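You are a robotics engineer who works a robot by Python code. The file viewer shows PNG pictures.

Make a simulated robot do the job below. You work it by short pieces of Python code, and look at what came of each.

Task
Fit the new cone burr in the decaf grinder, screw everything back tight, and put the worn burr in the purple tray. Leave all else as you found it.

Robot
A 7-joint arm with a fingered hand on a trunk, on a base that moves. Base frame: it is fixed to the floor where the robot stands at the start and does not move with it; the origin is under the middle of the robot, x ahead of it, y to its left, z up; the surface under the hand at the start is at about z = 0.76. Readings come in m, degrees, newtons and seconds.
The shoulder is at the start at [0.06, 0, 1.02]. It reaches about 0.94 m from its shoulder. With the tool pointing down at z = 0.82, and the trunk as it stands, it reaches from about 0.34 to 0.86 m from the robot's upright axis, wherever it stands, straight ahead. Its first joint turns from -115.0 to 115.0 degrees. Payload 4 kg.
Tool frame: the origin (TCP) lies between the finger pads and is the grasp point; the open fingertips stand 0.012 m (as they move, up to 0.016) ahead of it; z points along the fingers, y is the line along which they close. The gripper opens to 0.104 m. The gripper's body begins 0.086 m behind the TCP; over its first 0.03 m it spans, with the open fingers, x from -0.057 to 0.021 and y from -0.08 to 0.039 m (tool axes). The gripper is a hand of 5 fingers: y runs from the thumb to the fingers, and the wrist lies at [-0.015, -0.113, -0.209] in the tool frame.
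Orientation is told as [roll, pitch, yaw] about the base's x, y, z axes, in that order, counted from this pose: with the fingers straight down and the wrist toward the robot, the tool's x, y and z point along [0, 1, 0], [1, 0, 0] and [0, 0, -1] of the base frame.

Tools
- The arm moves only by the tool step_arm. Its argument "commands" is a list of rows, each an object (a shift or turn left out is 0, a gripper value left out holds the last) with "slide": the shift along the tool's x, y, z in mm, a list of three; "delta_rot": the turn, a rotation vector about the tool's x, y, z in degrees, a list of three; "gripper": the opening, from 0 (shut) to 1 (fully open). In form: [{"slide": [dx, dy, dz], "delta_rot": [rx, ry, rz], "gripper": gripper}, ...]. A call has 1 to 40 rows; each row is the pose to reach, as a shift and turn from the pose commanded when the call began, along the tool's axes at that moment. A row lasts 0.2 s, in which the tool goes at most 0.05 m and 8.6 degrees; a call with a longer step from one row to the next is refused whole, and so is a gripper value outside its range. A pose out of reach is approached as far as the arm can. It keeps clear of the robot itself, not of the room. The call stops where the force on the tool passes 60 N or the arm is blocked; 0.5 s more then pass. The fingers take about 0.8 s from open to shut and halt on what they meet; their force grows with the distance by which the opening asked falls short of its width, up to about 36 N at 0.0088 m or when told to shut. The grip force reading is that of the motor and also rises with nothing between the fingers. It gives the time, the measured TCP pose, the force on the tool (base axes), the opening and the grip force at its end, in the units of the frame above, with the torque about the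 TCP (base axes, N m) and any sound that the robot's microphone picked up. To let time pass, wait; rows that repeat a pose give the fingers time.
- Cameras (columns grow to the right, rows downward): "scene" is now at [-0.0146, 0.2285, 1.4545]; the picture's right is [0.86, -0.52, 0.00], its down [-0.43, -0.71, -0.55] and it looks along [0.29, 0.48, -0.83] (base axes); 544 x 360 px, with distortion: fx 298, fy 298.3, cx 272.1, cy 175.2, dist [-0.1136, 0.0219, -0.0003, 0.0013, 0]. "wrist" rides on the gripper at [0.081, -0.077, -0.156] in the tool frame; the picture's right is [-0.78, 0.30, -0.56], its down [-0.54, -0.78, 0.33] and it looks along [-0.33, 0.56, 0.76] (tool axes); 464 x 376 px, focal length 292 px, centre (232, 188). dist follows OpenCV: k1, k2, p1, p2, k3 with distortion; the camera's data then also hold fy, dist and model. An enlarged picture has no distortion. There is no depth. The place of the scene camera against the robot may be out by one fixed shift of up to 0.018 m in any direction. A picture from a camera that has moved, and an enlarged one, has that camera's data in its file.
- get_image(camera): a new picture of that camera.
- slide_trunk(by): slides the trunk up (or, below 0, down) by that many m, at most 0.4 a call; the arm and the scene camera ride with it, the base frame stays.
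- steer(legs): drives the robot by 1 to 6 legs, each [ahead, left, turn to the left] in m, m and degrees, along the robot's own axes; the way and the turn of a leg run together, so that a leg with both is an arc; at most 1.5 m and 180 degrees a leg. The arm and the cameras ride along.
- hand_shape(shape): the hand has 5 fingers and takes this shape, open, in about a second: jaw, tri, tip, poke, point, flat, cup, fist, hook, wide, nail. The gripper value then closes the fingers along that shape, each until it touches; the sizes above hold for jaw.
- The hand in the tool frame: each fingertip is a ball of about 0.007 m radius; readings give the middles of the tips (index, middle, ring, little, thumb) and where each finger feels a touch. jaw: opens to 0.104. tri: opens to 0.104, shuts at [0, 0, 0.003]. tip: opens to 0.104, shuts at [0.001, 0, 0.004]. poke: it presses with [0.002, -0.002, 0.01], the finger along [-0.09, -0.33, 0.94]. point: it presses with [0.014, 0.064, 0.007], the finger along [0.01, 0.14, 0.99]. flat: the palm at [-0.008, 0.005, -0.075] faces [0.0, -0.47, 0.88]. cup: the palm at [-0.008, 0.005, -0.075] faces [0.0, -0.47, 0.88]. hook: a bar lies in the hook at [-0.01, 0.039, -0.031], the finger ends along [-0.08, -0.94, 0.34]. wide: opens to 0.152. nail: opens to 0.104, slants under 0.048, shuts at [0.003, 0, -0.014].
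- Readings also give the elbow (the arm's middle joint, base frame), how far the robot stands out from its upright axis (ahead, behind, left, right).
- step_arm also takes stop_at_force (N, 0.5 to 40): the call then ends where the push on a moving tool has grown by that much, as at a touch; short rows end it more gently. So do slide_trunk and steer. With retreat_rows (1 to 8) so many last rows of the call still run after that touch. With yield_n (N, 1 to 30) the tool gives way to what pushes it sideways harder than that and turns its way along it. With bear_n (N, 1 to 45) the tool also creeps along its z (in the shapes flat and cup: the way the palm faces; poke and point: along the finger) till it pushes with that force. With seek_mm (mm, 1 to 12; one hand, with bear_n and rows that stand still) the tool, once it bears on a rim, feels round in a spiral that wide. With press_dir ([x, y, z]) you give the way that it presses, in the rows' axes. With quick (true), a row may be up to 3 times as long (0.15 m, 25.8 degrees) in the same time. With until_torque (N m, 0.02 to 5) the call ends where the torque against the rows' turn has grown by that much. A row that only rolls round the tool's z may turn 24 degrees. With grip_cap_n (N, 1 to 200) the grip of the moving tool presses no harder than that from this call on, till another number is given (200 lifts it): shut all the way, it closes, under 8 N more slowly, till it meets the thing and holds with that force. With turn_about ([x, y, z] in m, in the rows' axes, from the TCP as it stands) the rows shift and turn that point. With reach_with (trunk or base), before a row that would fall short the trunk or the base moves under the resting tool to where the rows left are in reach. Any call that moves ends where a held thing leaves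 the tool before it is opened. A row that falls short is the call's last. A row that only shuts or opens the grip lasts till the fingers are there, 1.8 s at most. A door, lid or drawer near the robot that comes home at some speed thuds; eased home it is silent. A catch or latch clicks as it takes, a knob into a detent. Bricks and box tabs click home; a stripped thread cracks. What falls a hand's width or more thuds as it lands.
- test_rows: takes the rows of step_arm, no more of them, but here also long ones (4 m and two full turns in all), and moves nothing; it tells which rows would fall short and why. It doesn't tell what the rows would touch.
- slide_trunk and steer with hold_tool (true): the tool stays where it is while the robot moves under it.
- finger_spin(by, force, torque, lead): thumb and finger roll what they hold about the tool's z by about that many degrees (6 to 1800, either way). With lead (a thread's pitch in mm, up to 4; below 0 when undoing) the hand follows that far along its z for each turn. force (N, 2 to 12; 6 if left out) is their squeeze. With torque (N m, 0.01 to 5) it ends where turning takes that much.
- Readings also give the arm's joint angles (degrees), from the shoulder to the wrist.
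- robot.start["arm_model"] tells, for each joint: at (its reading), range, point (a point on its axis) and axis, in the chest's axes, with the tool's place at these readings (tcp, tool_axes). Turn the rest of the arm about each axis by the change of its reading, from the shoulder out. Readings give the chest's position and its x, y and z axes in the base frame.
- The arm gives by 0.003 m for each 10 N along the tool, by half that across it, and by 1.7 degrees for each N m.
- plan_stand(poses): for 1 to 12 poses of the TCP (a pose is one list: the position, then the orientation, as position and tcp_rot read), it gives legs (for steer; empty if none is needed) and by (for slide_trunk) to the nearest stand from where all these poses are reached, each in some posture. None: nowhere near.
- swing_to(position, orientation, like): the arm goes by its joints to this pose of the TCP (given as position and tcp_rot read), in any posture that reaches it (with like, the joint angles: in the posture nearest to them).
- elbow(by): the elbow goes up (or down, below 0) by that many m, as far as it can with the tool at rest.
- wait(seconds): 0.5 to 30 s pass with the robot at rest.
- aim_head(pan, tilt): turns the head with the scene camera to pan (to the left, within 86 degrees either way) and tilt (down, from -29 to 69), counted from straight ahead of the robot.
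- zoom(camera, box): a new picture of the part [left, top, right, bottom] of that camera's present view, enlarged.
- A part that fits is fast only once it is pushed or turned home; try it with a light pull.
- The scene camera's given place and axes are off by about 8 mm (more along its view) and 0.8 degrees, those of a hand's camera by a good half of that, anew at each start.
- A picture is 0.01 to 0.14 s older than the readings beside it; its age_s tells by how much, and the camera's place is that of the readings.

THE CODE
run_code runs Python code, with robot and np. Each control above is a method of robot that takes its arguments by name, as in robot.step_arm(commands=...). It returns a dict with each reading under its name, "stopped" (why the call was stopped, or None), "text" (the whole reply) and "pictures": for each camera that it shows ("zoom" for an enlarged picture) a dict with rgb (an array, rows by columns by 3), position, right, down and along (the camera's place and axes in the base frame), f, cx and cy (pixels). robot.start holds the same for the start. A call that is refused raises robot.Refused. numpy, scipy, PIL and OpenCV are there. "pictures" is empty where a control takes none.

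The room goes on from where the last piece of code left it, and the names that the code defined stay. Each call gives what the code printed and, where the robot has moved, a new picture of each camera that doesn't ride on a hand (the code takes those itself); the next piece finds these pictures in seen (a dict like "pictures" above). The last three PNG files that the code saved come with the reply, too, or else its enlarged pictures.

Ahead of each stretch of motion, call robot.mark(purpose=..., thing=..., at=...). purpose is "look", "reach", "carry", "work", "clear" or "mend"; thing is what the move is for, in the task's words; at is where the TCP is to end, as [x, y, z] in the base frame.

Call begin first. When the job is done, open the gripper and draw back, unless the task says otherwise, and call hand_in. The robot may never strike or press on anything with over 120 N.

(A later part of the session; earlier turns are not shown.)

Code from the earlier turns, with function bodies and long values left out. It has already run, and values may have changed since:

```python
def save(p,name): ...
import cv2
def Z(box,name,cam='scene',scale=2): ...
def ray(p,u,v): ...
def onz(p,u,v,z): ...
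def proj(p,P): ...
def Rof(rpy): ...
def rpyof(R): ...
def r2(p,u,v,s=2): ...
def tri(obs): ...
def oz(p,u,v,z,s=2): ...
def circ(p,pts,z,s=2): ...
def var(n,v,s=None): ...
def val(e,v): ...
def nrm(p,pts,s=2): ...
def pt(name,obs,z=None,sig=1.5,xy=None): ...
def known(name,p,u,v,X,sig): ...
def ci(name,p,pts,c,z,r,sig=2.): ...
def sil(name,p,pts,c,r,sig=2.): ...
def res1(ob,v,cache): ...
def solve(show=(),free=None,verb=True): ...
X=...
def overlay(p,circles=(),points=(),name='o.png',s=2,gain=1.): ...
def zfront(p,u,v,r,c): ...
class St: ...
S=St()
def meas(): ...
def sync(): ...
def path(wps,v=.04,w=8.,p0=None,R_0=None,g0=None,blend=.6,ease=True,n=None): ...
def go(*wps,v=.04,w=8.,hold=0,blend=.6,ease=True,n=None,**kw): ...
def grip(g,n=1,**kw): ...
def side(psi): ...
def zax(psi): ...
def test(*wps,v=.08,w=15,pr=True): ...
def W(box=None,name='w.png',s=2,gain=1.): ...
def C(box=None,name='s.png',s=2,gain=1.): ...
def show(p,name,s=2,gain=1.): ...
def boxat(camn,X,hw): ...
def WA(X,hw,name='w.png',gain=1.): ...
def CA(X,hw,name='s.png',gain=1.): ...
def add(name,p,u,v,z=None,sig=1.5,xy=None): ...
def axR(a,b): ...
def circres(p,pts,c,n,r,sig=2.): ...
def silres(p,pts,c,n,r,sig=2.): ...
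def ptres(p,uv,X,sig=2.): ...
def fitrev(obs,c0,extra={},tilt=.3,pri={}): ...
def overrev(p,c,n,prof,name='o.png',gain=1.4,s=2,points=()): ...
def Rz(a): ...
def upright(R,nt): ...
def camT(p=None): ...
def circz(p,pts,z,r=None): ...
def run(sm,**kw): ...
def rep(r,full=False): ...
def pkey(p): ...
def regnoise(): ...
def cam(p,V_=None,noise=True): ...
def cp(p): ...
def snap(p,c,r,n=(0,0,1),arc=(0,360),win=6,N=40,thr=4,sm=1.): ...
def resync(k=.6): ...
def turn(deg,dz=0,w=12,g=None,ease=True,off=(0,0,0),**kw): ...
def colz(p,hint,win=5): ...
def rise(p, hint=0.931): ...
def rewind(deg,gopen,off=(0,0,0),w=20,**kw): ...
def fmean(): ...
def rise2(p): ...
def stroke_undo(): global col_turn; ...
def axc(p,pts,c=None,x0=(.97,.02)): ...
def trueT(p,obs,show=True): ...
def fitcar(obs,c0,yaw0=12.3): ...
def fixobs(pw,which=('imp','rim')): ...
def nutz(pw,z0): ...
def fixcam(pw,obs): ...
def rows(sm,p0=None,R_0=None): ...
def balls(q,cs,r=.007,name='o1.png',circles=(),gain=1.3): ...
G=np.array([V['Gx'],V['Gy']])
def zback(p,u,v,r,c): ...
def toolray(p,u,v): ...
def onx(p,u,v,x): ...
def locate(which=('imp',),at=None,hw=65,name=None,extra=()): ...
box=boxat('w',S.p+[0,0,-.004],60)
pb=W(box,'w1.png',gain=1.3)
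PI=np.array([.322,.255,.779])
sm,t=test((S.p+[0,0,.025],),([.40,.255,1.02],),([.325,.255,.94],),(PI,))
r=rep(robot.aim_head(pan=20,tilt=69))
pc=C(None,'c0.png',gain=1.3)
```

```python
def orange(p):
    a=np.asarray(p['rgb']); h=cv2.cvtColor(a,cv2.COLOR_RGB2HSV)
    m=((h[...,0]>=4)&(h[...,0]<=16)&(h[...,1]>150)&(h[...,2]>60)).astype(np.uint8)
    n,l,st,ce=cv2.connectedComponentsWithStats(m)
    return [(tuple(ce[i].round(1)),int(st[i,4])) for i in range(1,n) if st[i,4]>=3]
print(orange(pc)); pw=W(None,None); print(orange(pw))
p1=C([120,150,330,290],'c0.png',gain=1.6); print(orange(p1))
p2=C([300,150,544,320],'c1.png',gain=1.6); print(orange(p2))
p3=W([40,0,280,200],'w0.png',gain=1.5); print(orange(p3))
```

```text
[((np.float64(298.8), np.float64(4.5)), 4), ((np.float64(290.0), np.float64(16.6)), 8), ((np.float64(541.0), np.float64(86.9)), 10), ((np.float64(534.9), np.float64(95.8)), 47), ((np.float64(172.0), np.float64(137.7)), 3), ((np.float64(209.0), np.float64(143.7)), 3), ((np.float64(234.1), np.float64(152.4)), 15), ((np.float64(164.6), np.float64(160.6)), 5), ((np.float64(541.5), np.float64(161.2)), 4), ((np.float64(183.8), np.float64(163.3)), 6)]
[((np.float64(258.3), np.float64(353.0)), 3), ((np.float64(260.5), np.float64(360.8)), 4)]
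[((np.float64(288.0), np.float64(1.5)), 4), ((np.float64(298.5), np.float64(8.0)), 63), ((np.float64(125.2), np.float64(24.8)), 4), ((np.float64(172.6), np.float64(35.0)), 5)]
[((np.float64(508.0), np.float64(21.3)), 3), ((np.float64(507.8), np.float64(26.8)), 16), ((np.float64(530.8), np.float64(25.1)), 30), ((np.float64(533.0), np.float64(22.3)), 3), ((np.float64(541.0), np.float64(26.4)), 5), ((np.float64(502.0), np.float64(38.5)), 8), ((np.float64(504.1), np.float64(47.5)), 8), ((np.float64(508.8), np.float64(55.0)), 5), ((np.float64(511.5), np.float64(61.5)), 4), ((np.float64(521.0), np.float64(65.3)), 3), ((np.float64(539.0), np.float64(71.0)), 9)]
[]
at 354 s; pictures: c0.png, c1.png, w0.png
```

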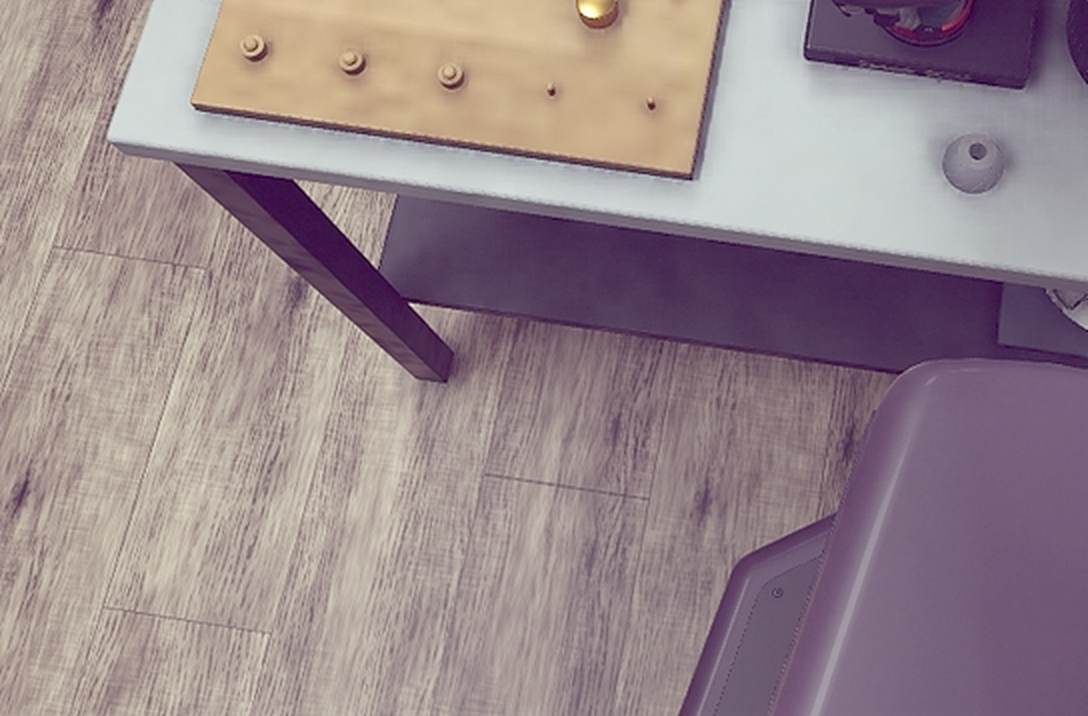

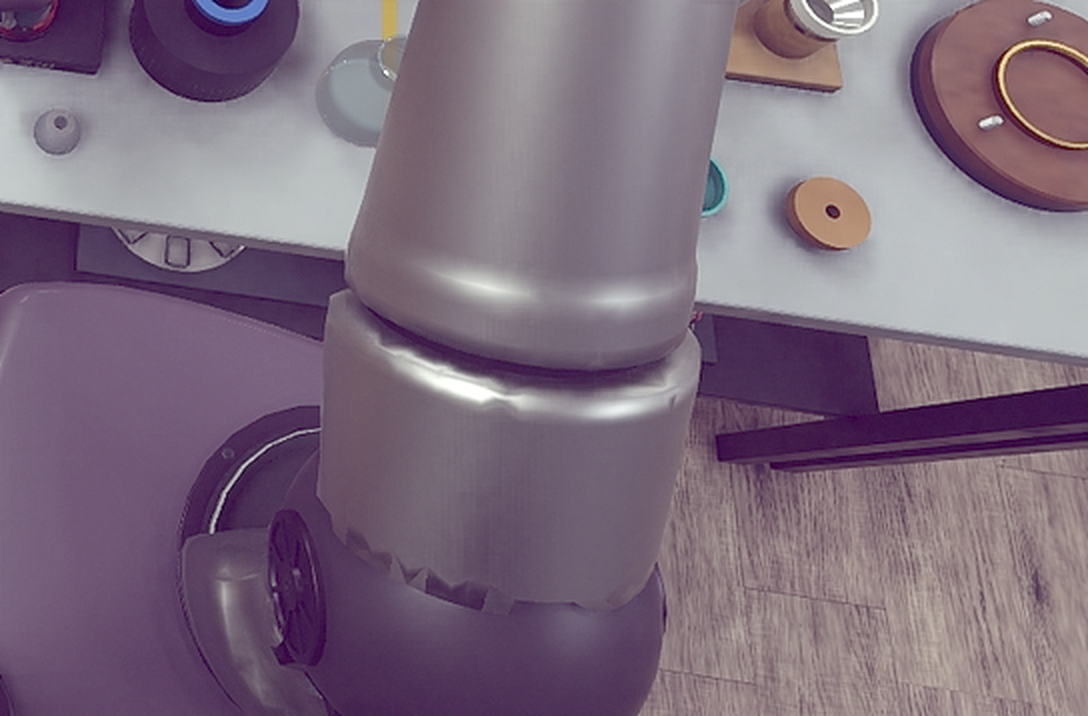

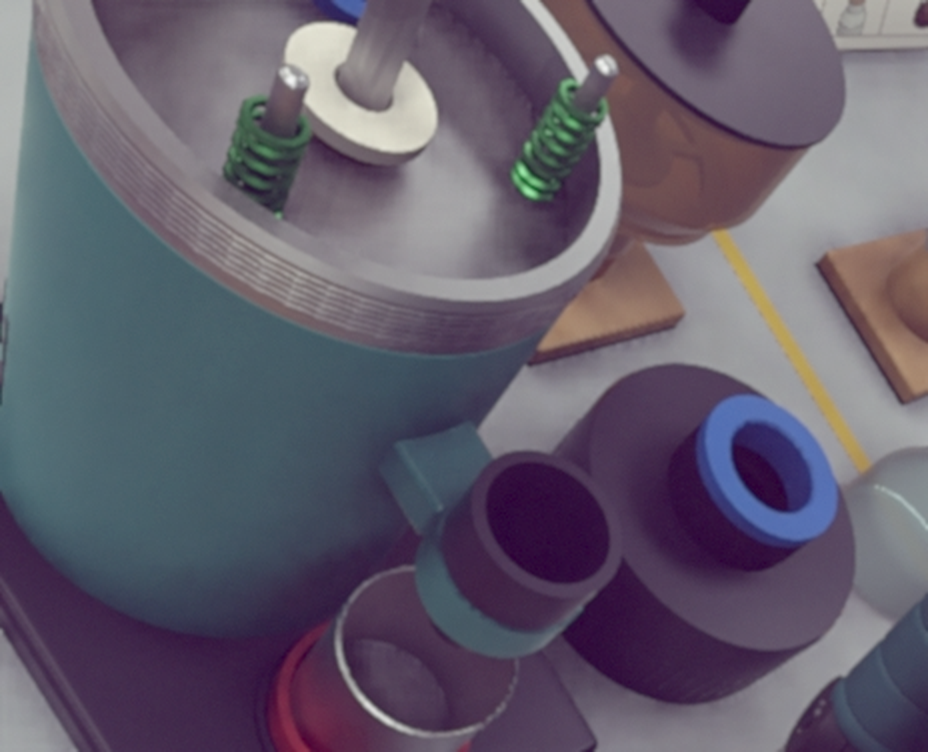

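```python
S.g=0; resync()
robot.mark(purpose='mend',thing='dropped washer',at=[.50,.24,1.04])
r=go(([.36,.25,1.02],Rof([0,0,-30]),.05),([.50,.24,1.05],Rof([0,0,0]),.05),v=.04)
assert not r['stopped'] and 'out of reach' not in r['text']
pc=C(None,'c0.png',gain=1.2); pw=W(None,'w0.png',gain=1.2)
print(orange(pc),orange(pw))
```

```text
resync d(mm) [ 0.1905  2.8666 -0.7073] rot [ 0.01  0.11 -0.06]
clock 356.0 | posit [0.5002, 0.2413, 1.0504] | tcp_r [0.1, -0.1, -0.1] | force [0.2, -0.1, -0.2] | momen [0.0, -0.01, 0.0] | openi 0.0019 | gripp 0.0 | joint [10.5, 38.3, 58.2, 109.9, 92.7, -49.3, -83.1]
    joints allow a turn about the tool's z of: [310.0, -60.0]
[((np.float64(290.0), np.float64(16.6)), 8), ((np.float64(368.4), np.float64(73.8)), 5), ((np.float64(540.4), np.float64(87.0)), 9), ((np.float64(534.2), np.float64(96.2)), 42), ((np.float64(233.9), np.float64(152.1)), 16), ((np.float64(164.2), np.float64(160.8)), 4), ((np.float64(183.8), np.float64(163.2)), 5)] [((np.float64(183.7), np.float64(1.8)), 33), ((np.float64(407.2), np.float64(13.0)), 17), ((np.float64(151.9), np.float64(19.7)), 86)]
at 356 s; pictures: scene, c0.png, w0.png
```

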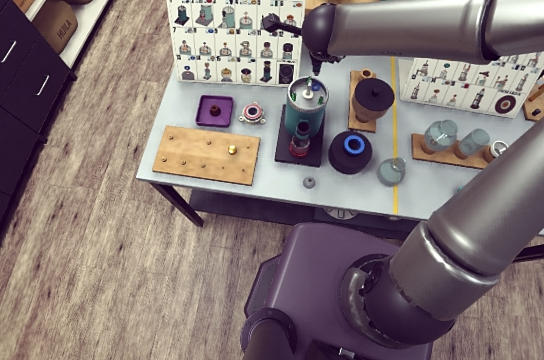

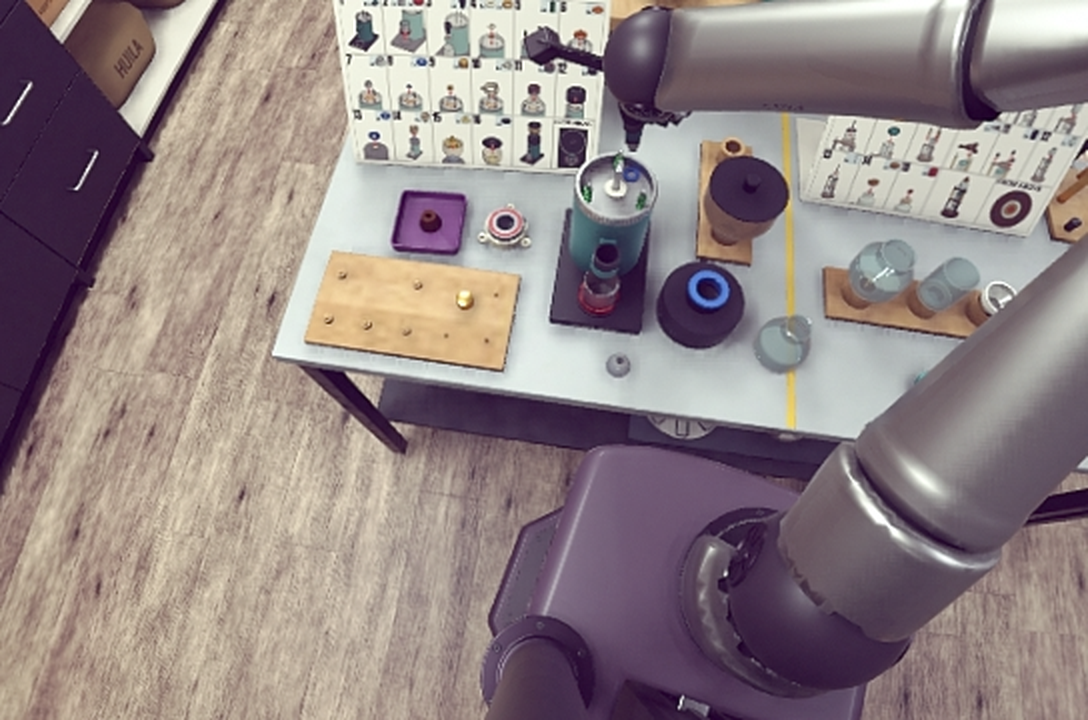

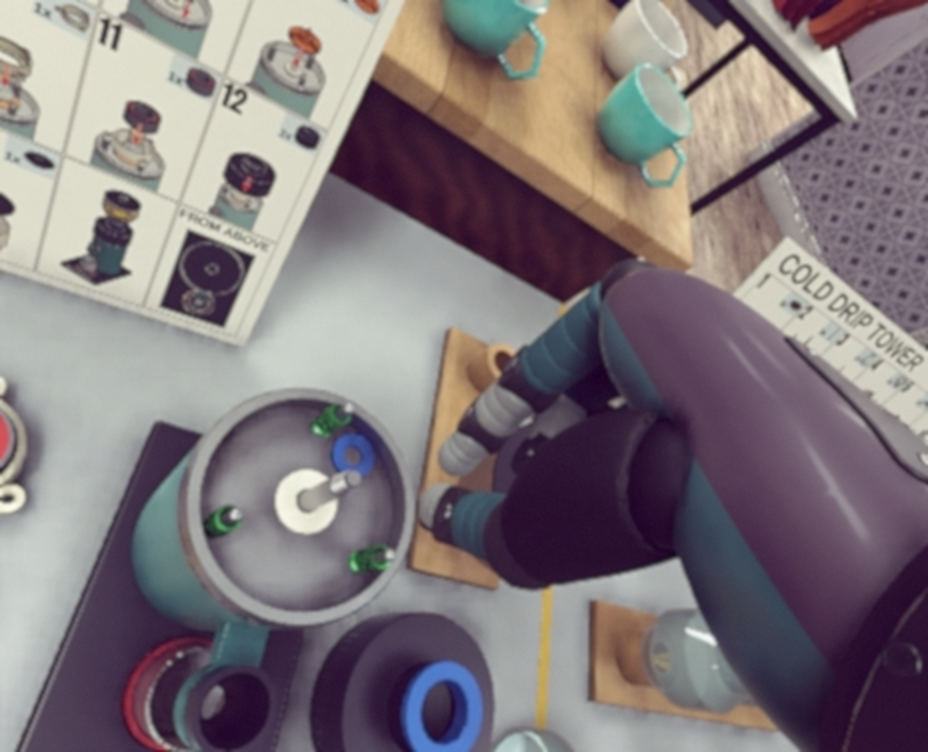

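```python
robot.mark(purpose='mend',thing='dropped impeller',at=[float(x) for x in S.p])
p0=C([230,190,420,270],'c1.png',gain=1.8)
r=rep(robot.aim_head(pan=86,tilt=69))
pc=C(None,'c0.png',gain=1.2); print(orange(pc)); print(pc['position'])
```

```text
clock 357.8 | posit [0.5001, 0.2412, 1.0501] | tcp_r [0.1, -0.2, -0.2] | force [-0.1, -0.2, 0.2] | momen [0.03, 0.01, -0.03] | openi 0.0019 | gripp 0.1 | joint [10.4, 38.3, 58.2, 109.9, 92.6, -49.3, -82.8]
[((np.float64(125.0), np.float64(21.5)), 16), ((np.float64(106.2), np.float64(25.8)), 4), ((np.float64(104.0), np.float64(29.3)), 3), ((np.float64(129.0), np.float64(29.0)), 3), ((np.float64(132.1), np.float64(39.9)), 18), ((np.float64(67.2), np.float64(37.0)), 6), ((np.float64(85.5), np.float64(62.2)), 267), ((np.float64(74.7), np.float64(91.7)), 481), ((np.float64(113.0), np.float64(90.0)), 3), ((np.float64(123.8), np.float64(90.7)), 11), ((np.float64(121.8), np.float64(95.3)), 9), ((np.float64(136.0), np.float64(97.3)), 3), ((np.float64(381.2), np.float64(144.4)), 5), ((np.float64(402.0), np.float64(207.2)), 18)]
[-0.0531  0.2206  1.6036]
at 358 s; pictures: scene, c1.png, c0.png
```

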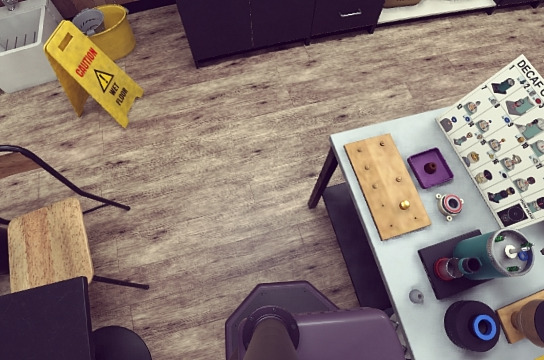

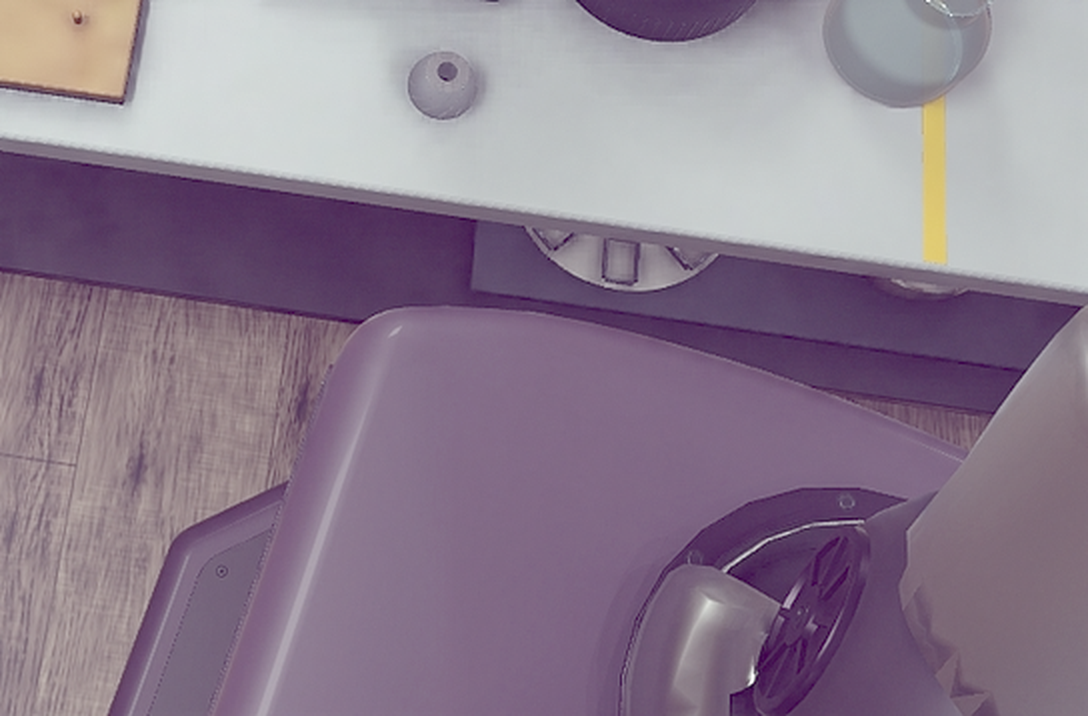

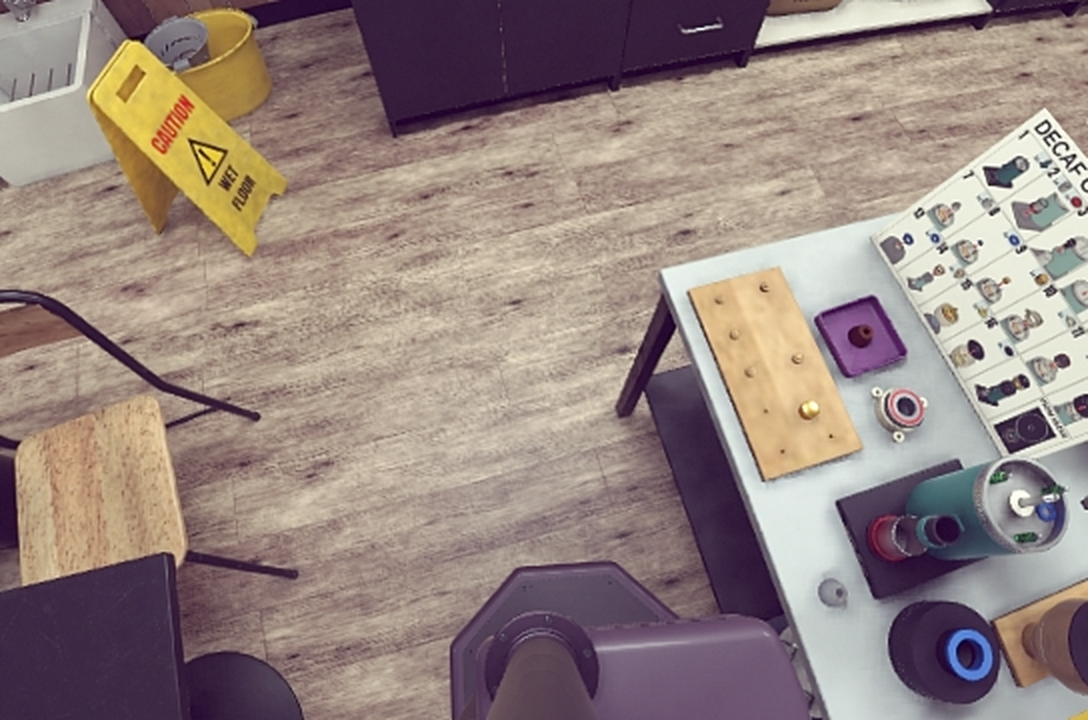

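```python
r=rep(robot.aim_head(pan=-86,tilt=69))
pc=C(None,'c0.png',gain=1.2); print(orange(pc)); print(pc['position'])
```

```text
clock 360.8 | posit [0.5001, 0.2412, 1.0501] | tcp_r [0.1, -0.2, -0.2] | force [0.5, 0.4, 0.3] | momen [-0.04, -0.04, -0.01] | openi 0.0019 | gripp 0.0 | joint [10.4, 38.3, 58.2, 109.9, 92.6, -49.3, -82.8]
[((np.float64(12.2), np.float64(58.7)), 13), ((np.float64(97.5), np.float64(72.0)), 6), ((np.float64(85.0), np.float64(76.0)), 3), ((np.float64(102.5), np.float64(83.0)), 11), ((np.float64(14.0), np.float64(86.8)), 28), ((np.float64(91.0), np.float64(90.7)), 9)]
[-0.0531  0.0884  1.6038]
at 361 s; pictures: scene, c0.png
```

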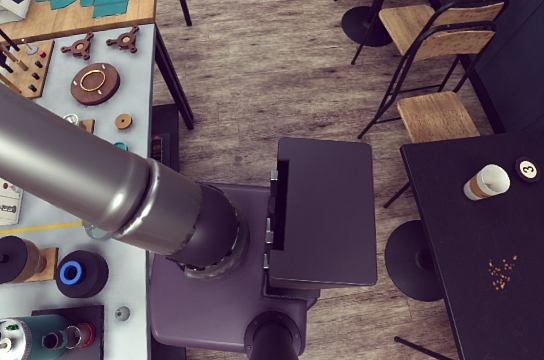

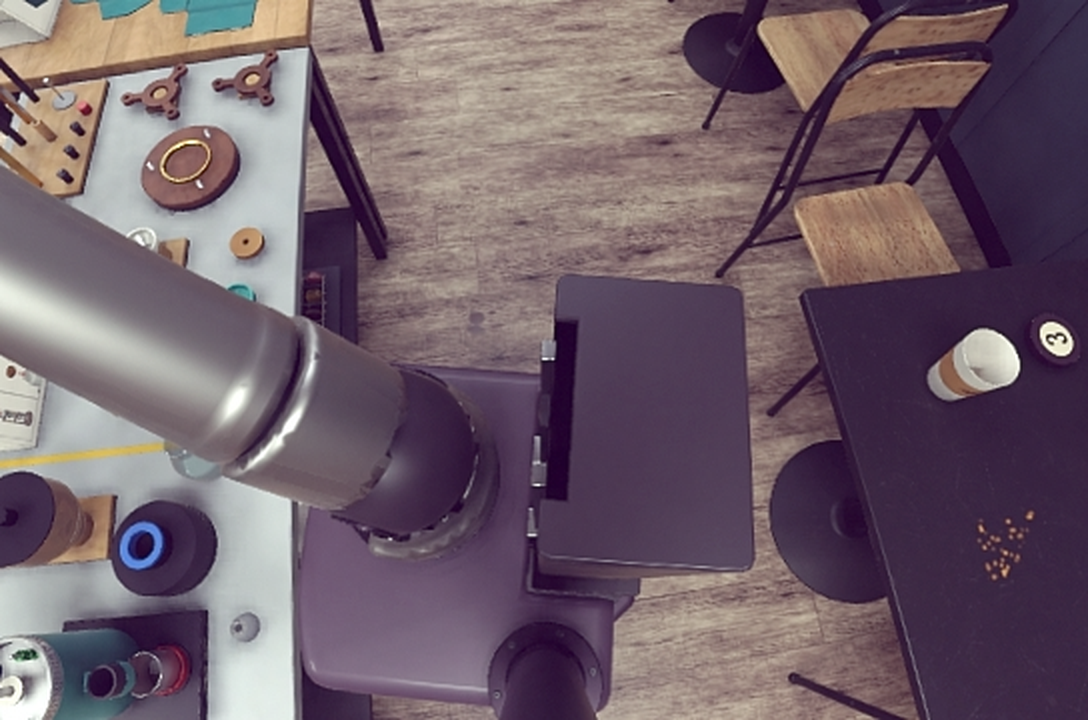

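```python
for uv in [(307,50),(300,350),(295,700)]: print(oz(pc,*uv,.761))
for uv in [(385,255),(770,410),(720,275),(792,678),(800,510)]: print('floor',oz(pc,*uv,0.))
for uv in [(803,292),(925,715)]: print('cafe table',oz(pc,*uv,.74))
from matplotlib.path import Path as MP
hand=MP([(205,255),(215,215),(295,128),(335,125),(464,235),(464,376),(365,376),(335,280),(258,298)])
Rct=np.c_[[-0.7757,0.2969,-0.5569],np.cross([-0.3334,0.5565,0.761],[-0.7757,0.2969,-0.5569]),[-0.3334,0.5565,0.761]]
def vis(T,R,X):
    o=T+R@[.081,-.0774,-.1556]; Y=(X-o)@(R@Rct); u=232+292*Y[:,0]/Y[:,2]; v=188+292*Y[:,1]/Y[:,2]
    ok=(Y[:,2]>0)&(u>0)&(u<464)&(v>0)&(v<376)&~hand.contains_points(np.c_[u,v])
    t=(o[2]-.73)/(o[2]-X[:,2]); H=o+(X-o)*t[:,None]
    return ok&~((H[:,0]>.25)&(H[:,1]<.68)&(t>0))
gx,gy=np.meshgrid(np.arange(.0,.9,.05),np.arange(-.4,.55,.05)); X=np.c_[gx.ravel(),gy.ravel(),0*gx.ravel()]
res=[]
for x in (.08,.12,.16):
  for y in (.42,.48):
    for yaw in (-30,-15,0,15):
      for ro in (-20,-10,0,10):
        for pi_ in (-10,0,10,20):
            T=np.array([x,y,.84]); R=Rof([ro,pi_,yaw]); res.append((vis(T,R,X).mean(),x,y,ro,pi_,yaw))
res.sort(reverse=True); print(np.array(res[:12]))
```

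```text
[ 0.4907 -0.8518  0.761 ]
[ 0.3472 -0.2142  0.761 ]
[0.2589 0.2688 0.761 ]
floor [ 0.5079 -0.8203  0.    ]
floor [-0.6591 -0.4017  0.    ]
floor [-0.5316 -0.8232  0.    ]
floor [-0.6858  0.2923  0.    ]
floor [-0.7271 -0.1267  0.    ]
cafe table [-0.4497 -0.3821  0.74  ]
cafe table [-0.579   0.2424  0.74  ]
Traceback (most recent call last):
  File "code113", line 4, in <module>
    from matplotlib.path import Path as MP
ModuleNotFoundError: No module named 'matplotlib'
at 361 s; pictures: none, as the robot has not moved
```

```python
hm=np.zeros((376,464),np.uint8); cv2.fillPoly(hm,[np.array([(205,255),(215,215),(295,128),(335,125),(464,235),(464,376),(365,376),(335,280),(258,298)])],1)
Rct=np.c_[[-0.7757,0.2969,-0.5569],np.cross([-0.3334,0.5565,0.761],[-0.7757,0.2969,-0.5569]),[-0.3334,0.5565,0.761]]
def vis(T,R,X):
    o=T+R@[.081,-.0774,-.1556]; Y=(X-o)@(R@Rct); u=232+292*Y[:,0]/Y[:,2]; v=188+292*Y[:,1]/Y[:,2]
    ok=(Y[:,2]>0)&(u>0)&(u<463)&(v>0)&(v<375); ok&=hm[np.clip(v,0,375).astype(int),np.clip(u,0,463).astype(int)]==0
    t=(o[2]-.73)/(o[2]-X[:,2]); H=o+(X-o)*t[:,None]
    return ok&~((H[:,0]>.31-.19*H[:,1])&(H[:,1]<.68)&(t>0))
gx,gy=np.meshgrid(np.arange(.0,.9,.05),np.arange(-.4,.55,.05)); X=np.c_[gx.ravel(),gy.ravel(),0*gx.ravel()]
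res=[]
for x in (.08,.12,.16):
  for y in (.42,.48):
    for yaw in (-45,-30,-15,0,15):
      for ro in (-30,-20,-10,0,10,20):
        for pi_ in (-10,0,10,20,30):
            T=np.array([x,y,.84]); R=Rof([ro,pi_,yaw]); res.append((vis(T,R,X).mean(),x,y,ro,pi_,yaw))
res.sort(reverse=True); print(np.array(res[:8])); print(np.array([a for a in res if a[1]==.16][:5]))
for T,rp in [([.12,.48,.84],[0,0,-15]),([.12,.48,.84],[10,10,-15]),([.16,.48,.84],[0,0,0])]:
    v=vis(np.array(T),Rof(rp),X); print(T,rp,v.mean()); test(([.35,.38,1.05],),([T[0]+.03,T[1],.97],rp),(T,rp))
    print('\n'.join(''.join('#' if a else '.' for a in row[::-1]) for row in v.reshape(gx.shape).T[::-1]))
```

```text
[[  0.9211   0.08     0.48   -30.      10.       0.    ]
 [  0.9211   0.08     0.42   -30.      20.      15.    ]
 [  0.9123   0.08     0.48   -30.      10.      15.    ]
 [  0.9064   0.08     0.42   -30.      10.      15.    ]
 [  0.9035   0.08     0.48   -30.      20.      15.    ]
 [  0.9006   0.08     0.42   -30.      10.       0.    ]
 [  0.8918   0.08     0.42   -20.       0.       0.    ]
 [  0.8889   0.08     0.42   -10.     -10.     -15.    ]]
[[  0.7573   0.16     0.42   -30.      10.      15.    ]
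 [  0.7251   0.16     0.48   -30.      10.      15.    ]
 [  0.7222   0.16     0.42   -30.      20.      15.    ]
 [  0.6959   0.16     0.48   -30.      20.      15.    ]
 [  0.6842   0.16     0.42   -20.      10.      15.    ]]
[0.12, 0.48, 0.84] [0, 0, -15] 0.5321637426900585
8 every row is in reach

...................
...................
...................
...................
........####.......
..#########........
##########.........
##########.........
##########.........
#########..........
#########..........
###########........
#############....##
###################
###################
###################
###################
###################
[0.12, 0.48, 0.84] [10, 10, -15] 0.3128654970760234
8 every row is in reach

...................
...................
...................
...................
...................
...................
....####...........
#######............
#######............
######.............
#####..............
#####..............
#####..............
#####..............
#######......####..
#########.#######..
##################.
##################.
[0.16, 0.48, 0.84] [0, 0, 0] 0.47953216374269003
7 every row is in reach

...................
...................
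...................
...................
...................
......##...........
.#######..........#
########........###
###########...#####
###################
###################
###################
###################
#################..
##############.....
##########.........
#######............
###................
at 361 s; pictures: scene
```

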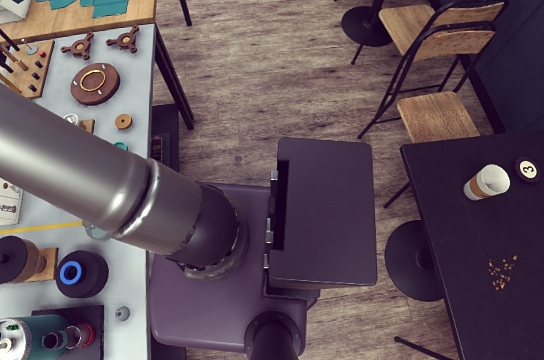

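```python
Tl=np.array([.09,.46,.86]); rp=[-15,0,-5]
print(vis(Tl,Rof(rp),X).mean())
wps=(([.35,.38,1.05],),([.13,.47,.98],rp),(Tl,rp))
sm,t=test(*wps); assert 'every row' in t
robot.mark(purpose='mend',thing='dropped impeller',at=[float(x) for x in Tl])
r=go(*wps,v=.04); assert not r['stopped'] and 'out of reach' not in r['text']
pw=W(None,'w0.png',gain=1.4); print(orange(pw))
```

```text
0.7894736842105263
8 every row is in reach

clock 365.2 | posit [0.0917, 0.4601, 0.8611] | tcp_r [-15.0, -0.2, -4.9] | force [1.1, 0.2, 0.8] | momen [-0.01, -0.03, 0.0] | openi 0.0019 | gripp 0.1 | joint [-68.6, 74.6, 48.1, 82.3, 103.4, -90.8, -39.8]
    joints allow a turn about the tool's z of: [250.0, -120.0]
[((np.float64(200.7), np.float64(30.7)), 3), ((np.float64(205.4), np.float64(39.2)), 5), ((np.float64(140.7), np.float64(42.7)), 3), ((np.float64(245.5), np.float64(84.3)), 230), ((np.float64(189.8), np.float64(81.2)), 5), ((np.float64(195.2), np.float64(89.6)), 5), ((np.float64(264.3), np.float64(92.1)), 7), ((np.float64(231.2), np.float64(113.3)), 6), ((np.float64(260.9), np.float64(136.4)), 7)]
at 365 s; pictures: scene, w0.png
```

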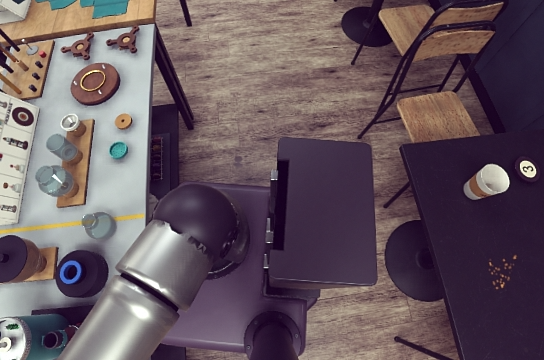

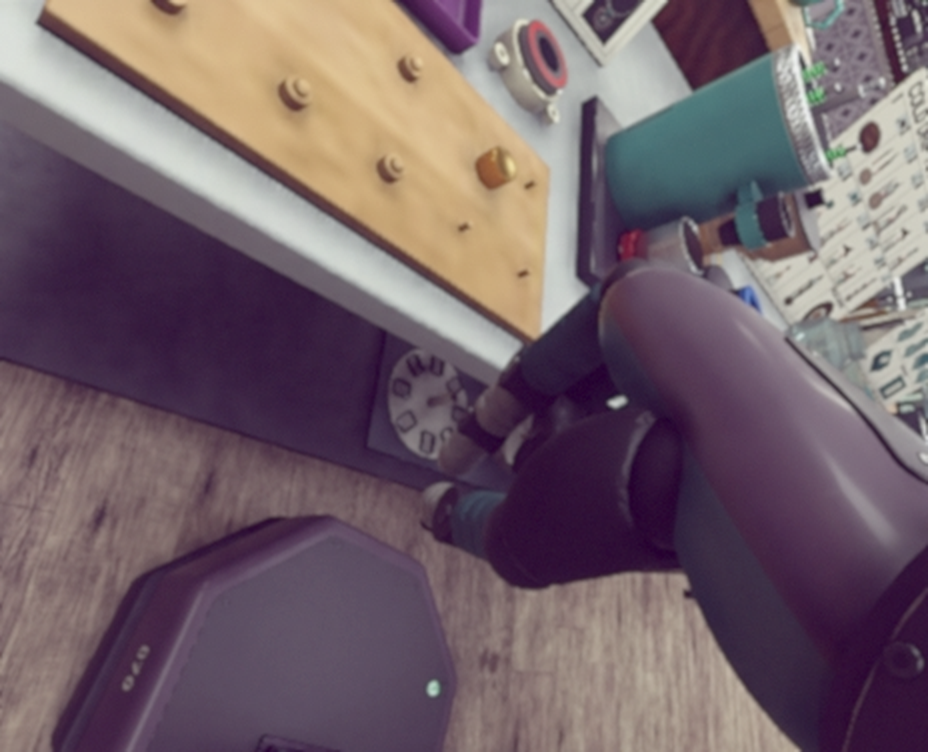

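```python
pw_l1=pw
p1=W([0,150,260,376],'w0.png',gain=2.0)
p2=C([330,0,544,142],'c0.png',gain=1.8)
p3=C([330,170,544,360],'c1.png',gain=1.8)
for uv in [(0,360),(420,487)]: print([oz(pw,*uv,z) for z in (0,.1,.2)])
```

```text
[array([0.297, 0.543, 0.   ]), array([0.2693, 0.5474, 0.1   ]), array([0.2417, 0.5517, 0.2   ])]
[array([ 0.4726, -0.2466,  0.    ]), array([ 0.4272, -0.1624,  0.1   ]), array([ 0.3817, -0.0782,  0.2   ])]
at 365 s; pictures: w0.png, c0.png, c1.png
```

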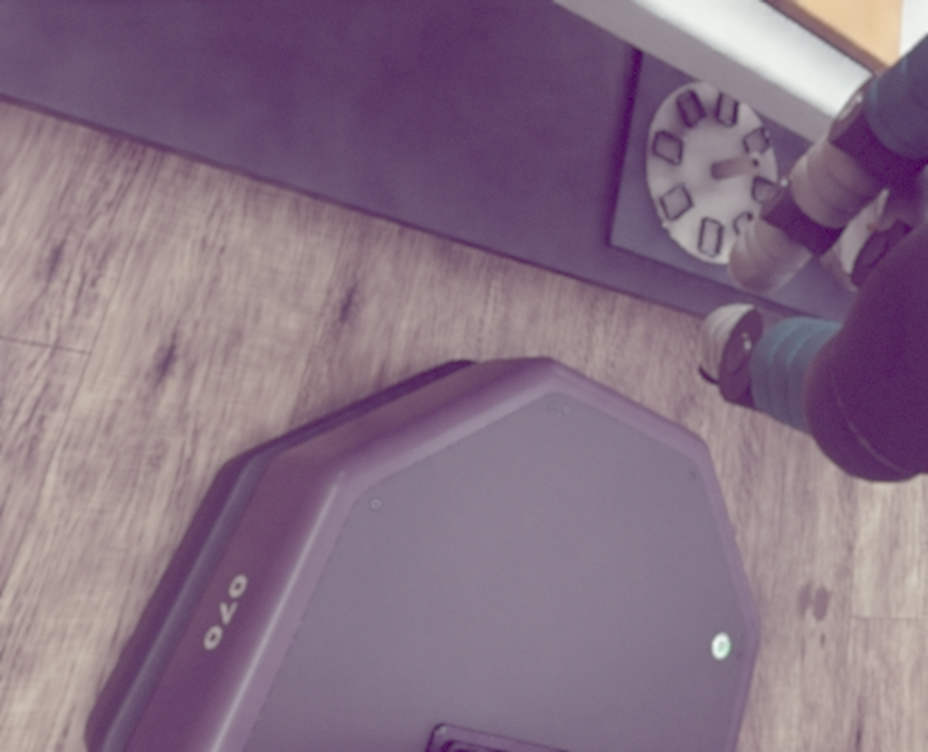

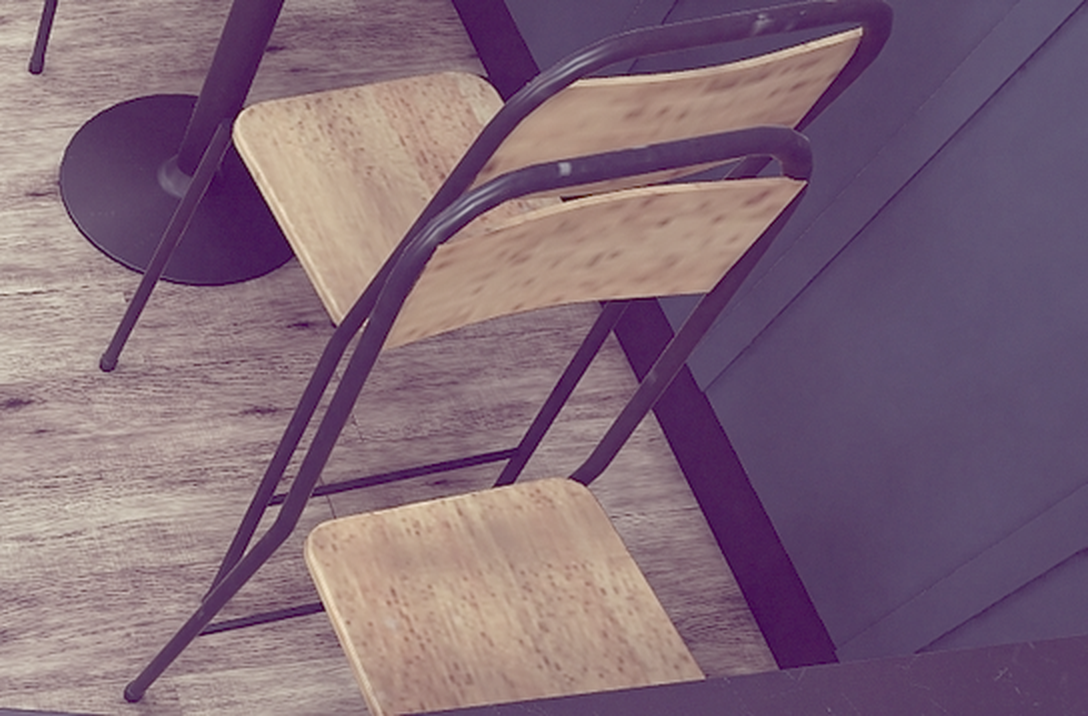

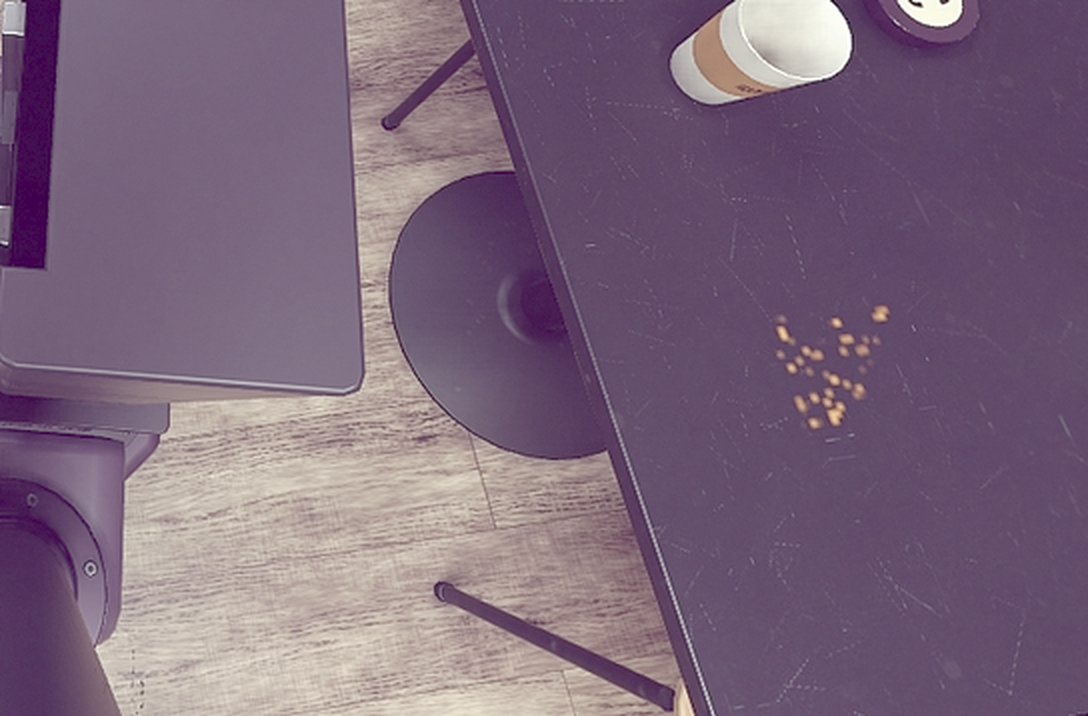

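```python
gx,gy=np.meshgrid(np.arange(-.9,.15,.05),np.arange(-.6,.5,.05)); X=np.c_[gx.ravel(),gy.ravel(),0*gx.ravel()]
res=[]
for yaw in (-60,-75,-90,-105,-120):
  for ro in (-30,-20,-10,0,10):
    for pi_ in (-20,-10,0,10,20):
        res.append((vis(np.array([.03,.47,.86]),Rof([ro,pi_,yaw]),X).mean(),ro,pi_,yaw))
res.sort(reverse=True); print(np.array(res[:8])); print(np.array([a for a in res if a[3]>=-75][:4]))
b=[a for a in res if a[3]>=-90][0]; Tl=np.array([.05,.47,.86]); rp=list(b[1:]); print(b)
sm,t=test((Tl,rp)); assert 'every row' in t
robot.mark(purpose='mend',thing='dropped impeller',at=[float(x) for x in Tl])
r=go((Tl,rp)); assert not r['stopped'] and 'out of reach' not in r['text']
pw=W(None,'w0.png',gain=1.4); print(orange(pw))
```

```text
[[   0.9199  -30.       10.      -90.    ]
 [   0.9134  -20.        0.     -105.    ]
 [   0.9113  -30.       10.      -75.    ]
 [   0.9091  -30.        0.      -90.    ]
 [   0.9026  -10.      -10.     -105.    ]
 [   0.9004  -20.      -10.      -90.    ]
 [   0.8983  -20.        0.      -90.    ]
 [   0.8983  -30.        0.      -75.    ]]
[[  0.9113 -30.      10.     -75.    ]
 [  0.8983 -30.       0.     -75.    ]
 [  0.8701 -30.      20.     -75.    ]
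 [  0.8658 -30.      10.     -60.    ]]
(np.float64(0.9199134199134199), -30, 10, -90)
6 every row is in reach

clock 369.1 | posit [0.0497, 0.471, 0.8611] | tcp_r [-30.1, 10.0, -90.1] | force [1.0, 0.0, 0.5] | momen [0.0, -0.01, -0.02] | openi 0.0019 | gripp 0.0 | joint [-50.2, 83.8, 59.7, 72.2, 141.7, -82.2, 3.5]
    joints allow a turn about the tool's z of: [190.0, -360.0]
[((np.float64(182.3), np.float64(40.3)), 3)]
at 369 s; pictures: scene, w0.png
```

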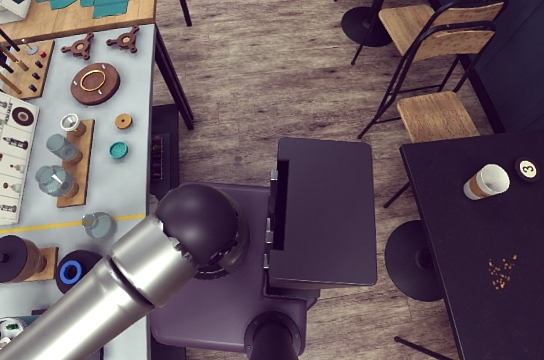

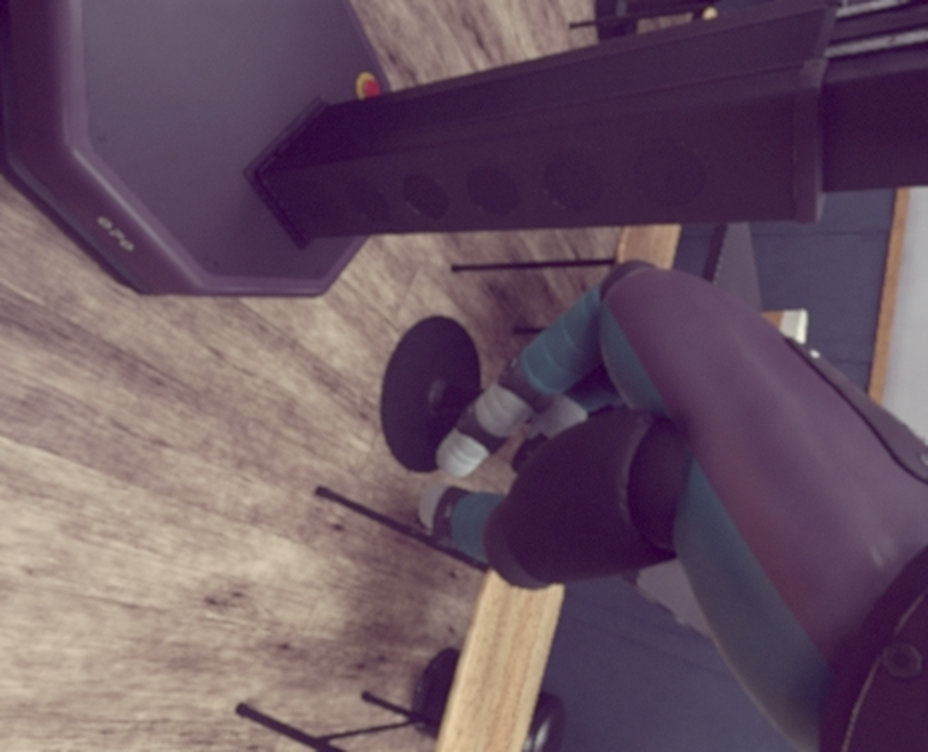

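```python
def headcam(pos,pan,tilt):
    q={k:v for k,v in pc.items() if not k.startswith('_')}; a,t=np.radians([pan,tilt])
    q['along']=np.array([np.cos(a)*np.cos(t),np.sin(a)*np.cos(t),-np.sin(t)]); q['right']=np.array([np.sin(a),-np.cos(a),0]); q['down']=np.cross(q['along'],q['right']); q['position']=np.array(pos); return q
q=headcam([-.0531,.2206,1.6036],86,69)
for nme,uv,z in [('cab1',(395,135),0),('cab2',(745,62),0),('sign',(252,252),0),('sign2',(285,190),0),('chairleg',(258,416),0),('chairleg2',(296,573),0),('seat',(160,398),.45),('seat2',(188,550),.45),('cafe corner',(168,553),.74),('table corner',(661,269),.761),('table leg',(623,414),0),('table left edge',(890,217),.761),('sheet',(1045,110),1.0)]:
    print(nme,oz(q,*uv,z).round(2))
print(S.r['text'])
print(robot.start['arm_model'])
```

```text
cab1 [-0.47  1.66  0.  ]
cab2 [0.81 1.93 0.  ]
sign [-0.92  1.24  0.  ]
sign2 [-0.83  1.47  0.  ]
chairleg [-0.84  0.69  0.  ]
chairleg2 [-0.7   0.26  0.  ]
seat [-0.84  0.61  0.45]
seat2 [-0.74  0.3   0.45]
cafe corner [-0.6   0.28  0.74]
table corner [0.17 0.67 0.76]
table leg [0.19 0.63 0.  ]
table left edge [0.58 0.75 0.76]
sheet [0.71 0.77 1.  ]
clock: 369.1
position: [0.0497, 0.471, 0.8611]
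tcp_rot: [-30.1, 10.0, -90.1]
force: [1.0, 0.0, 0.5]
moment: [0.0, -0.01, -0.02]
opening: 0.0019
gripper_force: 0.0
shape: tip
fingertips: [[0.0009, 0.0085, 0.005], [-0.0081, -0.004, -0.0482], [-0.0251, -0.007, -0.0559], [-0.0358, -0.0093, -0.0619], [0.0002, -0.0105, 0.0032]]
joint angles: [-50.2, 83.8, 59.7, 72.2, 141.7, -82.2, 3.5]
elbow: [0.2827, 0.2675, 1.2226]
joints allow a turn about the tool's z of: [190.0, -360.0]
trunk travel left (down, up): [-0.766, 0.224]
robot x, y, heading: [-0.0004, -0.0007, 0.0]
stands out: [0.365, 0.276, 0.607, 0.276]
chest position: [-0.0004, 0.0035, 1.185]
chest axes: [[1.0, 0.0, -0.0007], [0.0, 1.0, -0.0025], [0.0007, 0.0025, 1.0]]
head pan, tilt: [-86.0, 68.8]
{'at': [-34.01, 0.22, 4.34, 134.79, 121.72, -26.04, -92.23], 'range': [[-112.0, 112.0], [-18.0, 155.0], [-147.0, 147.0], [2.0, 152.0], [-164.0, 164.0], [-115.0, 115.0], [-172.0, 172.0]], 'point': [[0.0596, -0.0009, -0.0999], [0.0595, -0.001, 0.0001], [0.0598, -0.0009, 0.1051], [0.0604, -0.0006, 0.3501], [0.1226, 0.0486, 0.271], [0.2546, 0.1532, 0.1029], [0.2967, 0.1533, 0.047]], 'axis': [[0.0005, 0.001, -1.0], [-0.5594, 0.8289, 0.0006], [0.0027, 0.0011, 1.0], [-0.6205, 0.7842, 0.0008], [0.5547, 0.4396, -0.7065], [0.7978, -0.0397, 0.6016], [0.6021, 0.0011, -0.7984]], 'slides': [False, False, False, False, False, False, False], 'tcp': [0.3681, 0.1685, -0.1063], 'tool_axes': [[0.0, 1.0, 0.0013], [1.0, 0.0, 0.0004], [0.0004, 0.0013, -1.0]]}
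at 369 s; pictures: none, as the robot has not moved
```

```python
robot.mark(purpose='mend',thing='dropped impeller',at=[.31,1.08,.86])
r=rep(robot.steer(legs=[[-.15,1.05,0],[0,0,-80]])); print(r['robot x, y, heading'],r['stopped'])
r=rep(robot.aim_head(pan=-5,tilt=50)); sync()
pc=C(None,'c0.png',gain=1.2); pw=W(None,'w0.png',gain=1.4); print(orange(pc),orange(pw))
```

```text
clock 376.9 | posit [-0.0288, 1.0271, 0.8597] | tcp_r [-30.1, 10.0, -90.1] | force [0.1, 0.2, 0.9] | momen [-0.02, 0.02, 0.03] | openi 0.0019 | gripp 0.1 | joint [-50.1, 83.8, 59.6, 72.3, 141.6, -82.2, 3.4]
    stops so far: 1
    stopped in leg 1: the robot was blocked (the scanner: something stands in the base's way); the commanded pose is now the measured one
[-0.0792, 0.5535, 0.1] stopped in leg 1: the robot was blocked (the scanner: something stands in the base's way); the commanded pose is now the measured one
clock 378.9 | posit [-0.0288, 1.0271, 0.8597] | tcp_r [-30.1, 10.0, -90.1] | force [-0.1, -0.2, 0.3] | momen [-0.01, -0.02, 0.0] | openi 0.0019 | gripp 0.1 | joint [-50.1, 83.8, 59.6, 72.3, 141.6, -82.2, 3.4]
    stops so far: 1
[((np.float64(228.0), np.float64(0.0)), 3), ((np.float64(271.6), np.float64(2.8)), 8), ((np.float64(249.4), np.float64(17.1)), 15), ((np.float64(213.0), np.float64(19.0)), 34), ((np.float64(277.0), np.float64(19.0)), 3), ((np.float64(18.0), np.float64(22.0)), 5), ((np.float64(7.9), np.float64(25.0)), 27), ((np.float64(524.3), np.float64(97.6)), 27), ((np.float64(511.8), np.float64(96.2)), 5), ((np.float64(517.5), np.float64(107.6)), 17), ((np.float64(511.8), np.float64(109.5)), 4), ((np.float64(341.5), np.float64(122.2)), 4), ((np.float64(400.0), np.float64(146.9)), 11), ((np.float64(357.7), np.float64(243.7)), 3), ((np.float64(348.8), np.float64(249.8)), 6),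 ((np.float64(347.7), np.float64(254.9)), 15), ((np.float64(322.0), np.float64(256.0)), 3), ((np.float64(369.5), np.float64(265.5)), 4), ((np.float64(350.8), np.float64(271.2)), 4), ((np.float64(332.0), np.float64(280.0)), 3)] [((np.float64(356.0), np.float64(369.0)), 3)]
at 379 s; pictures: scene, c0.png, w0.png
```

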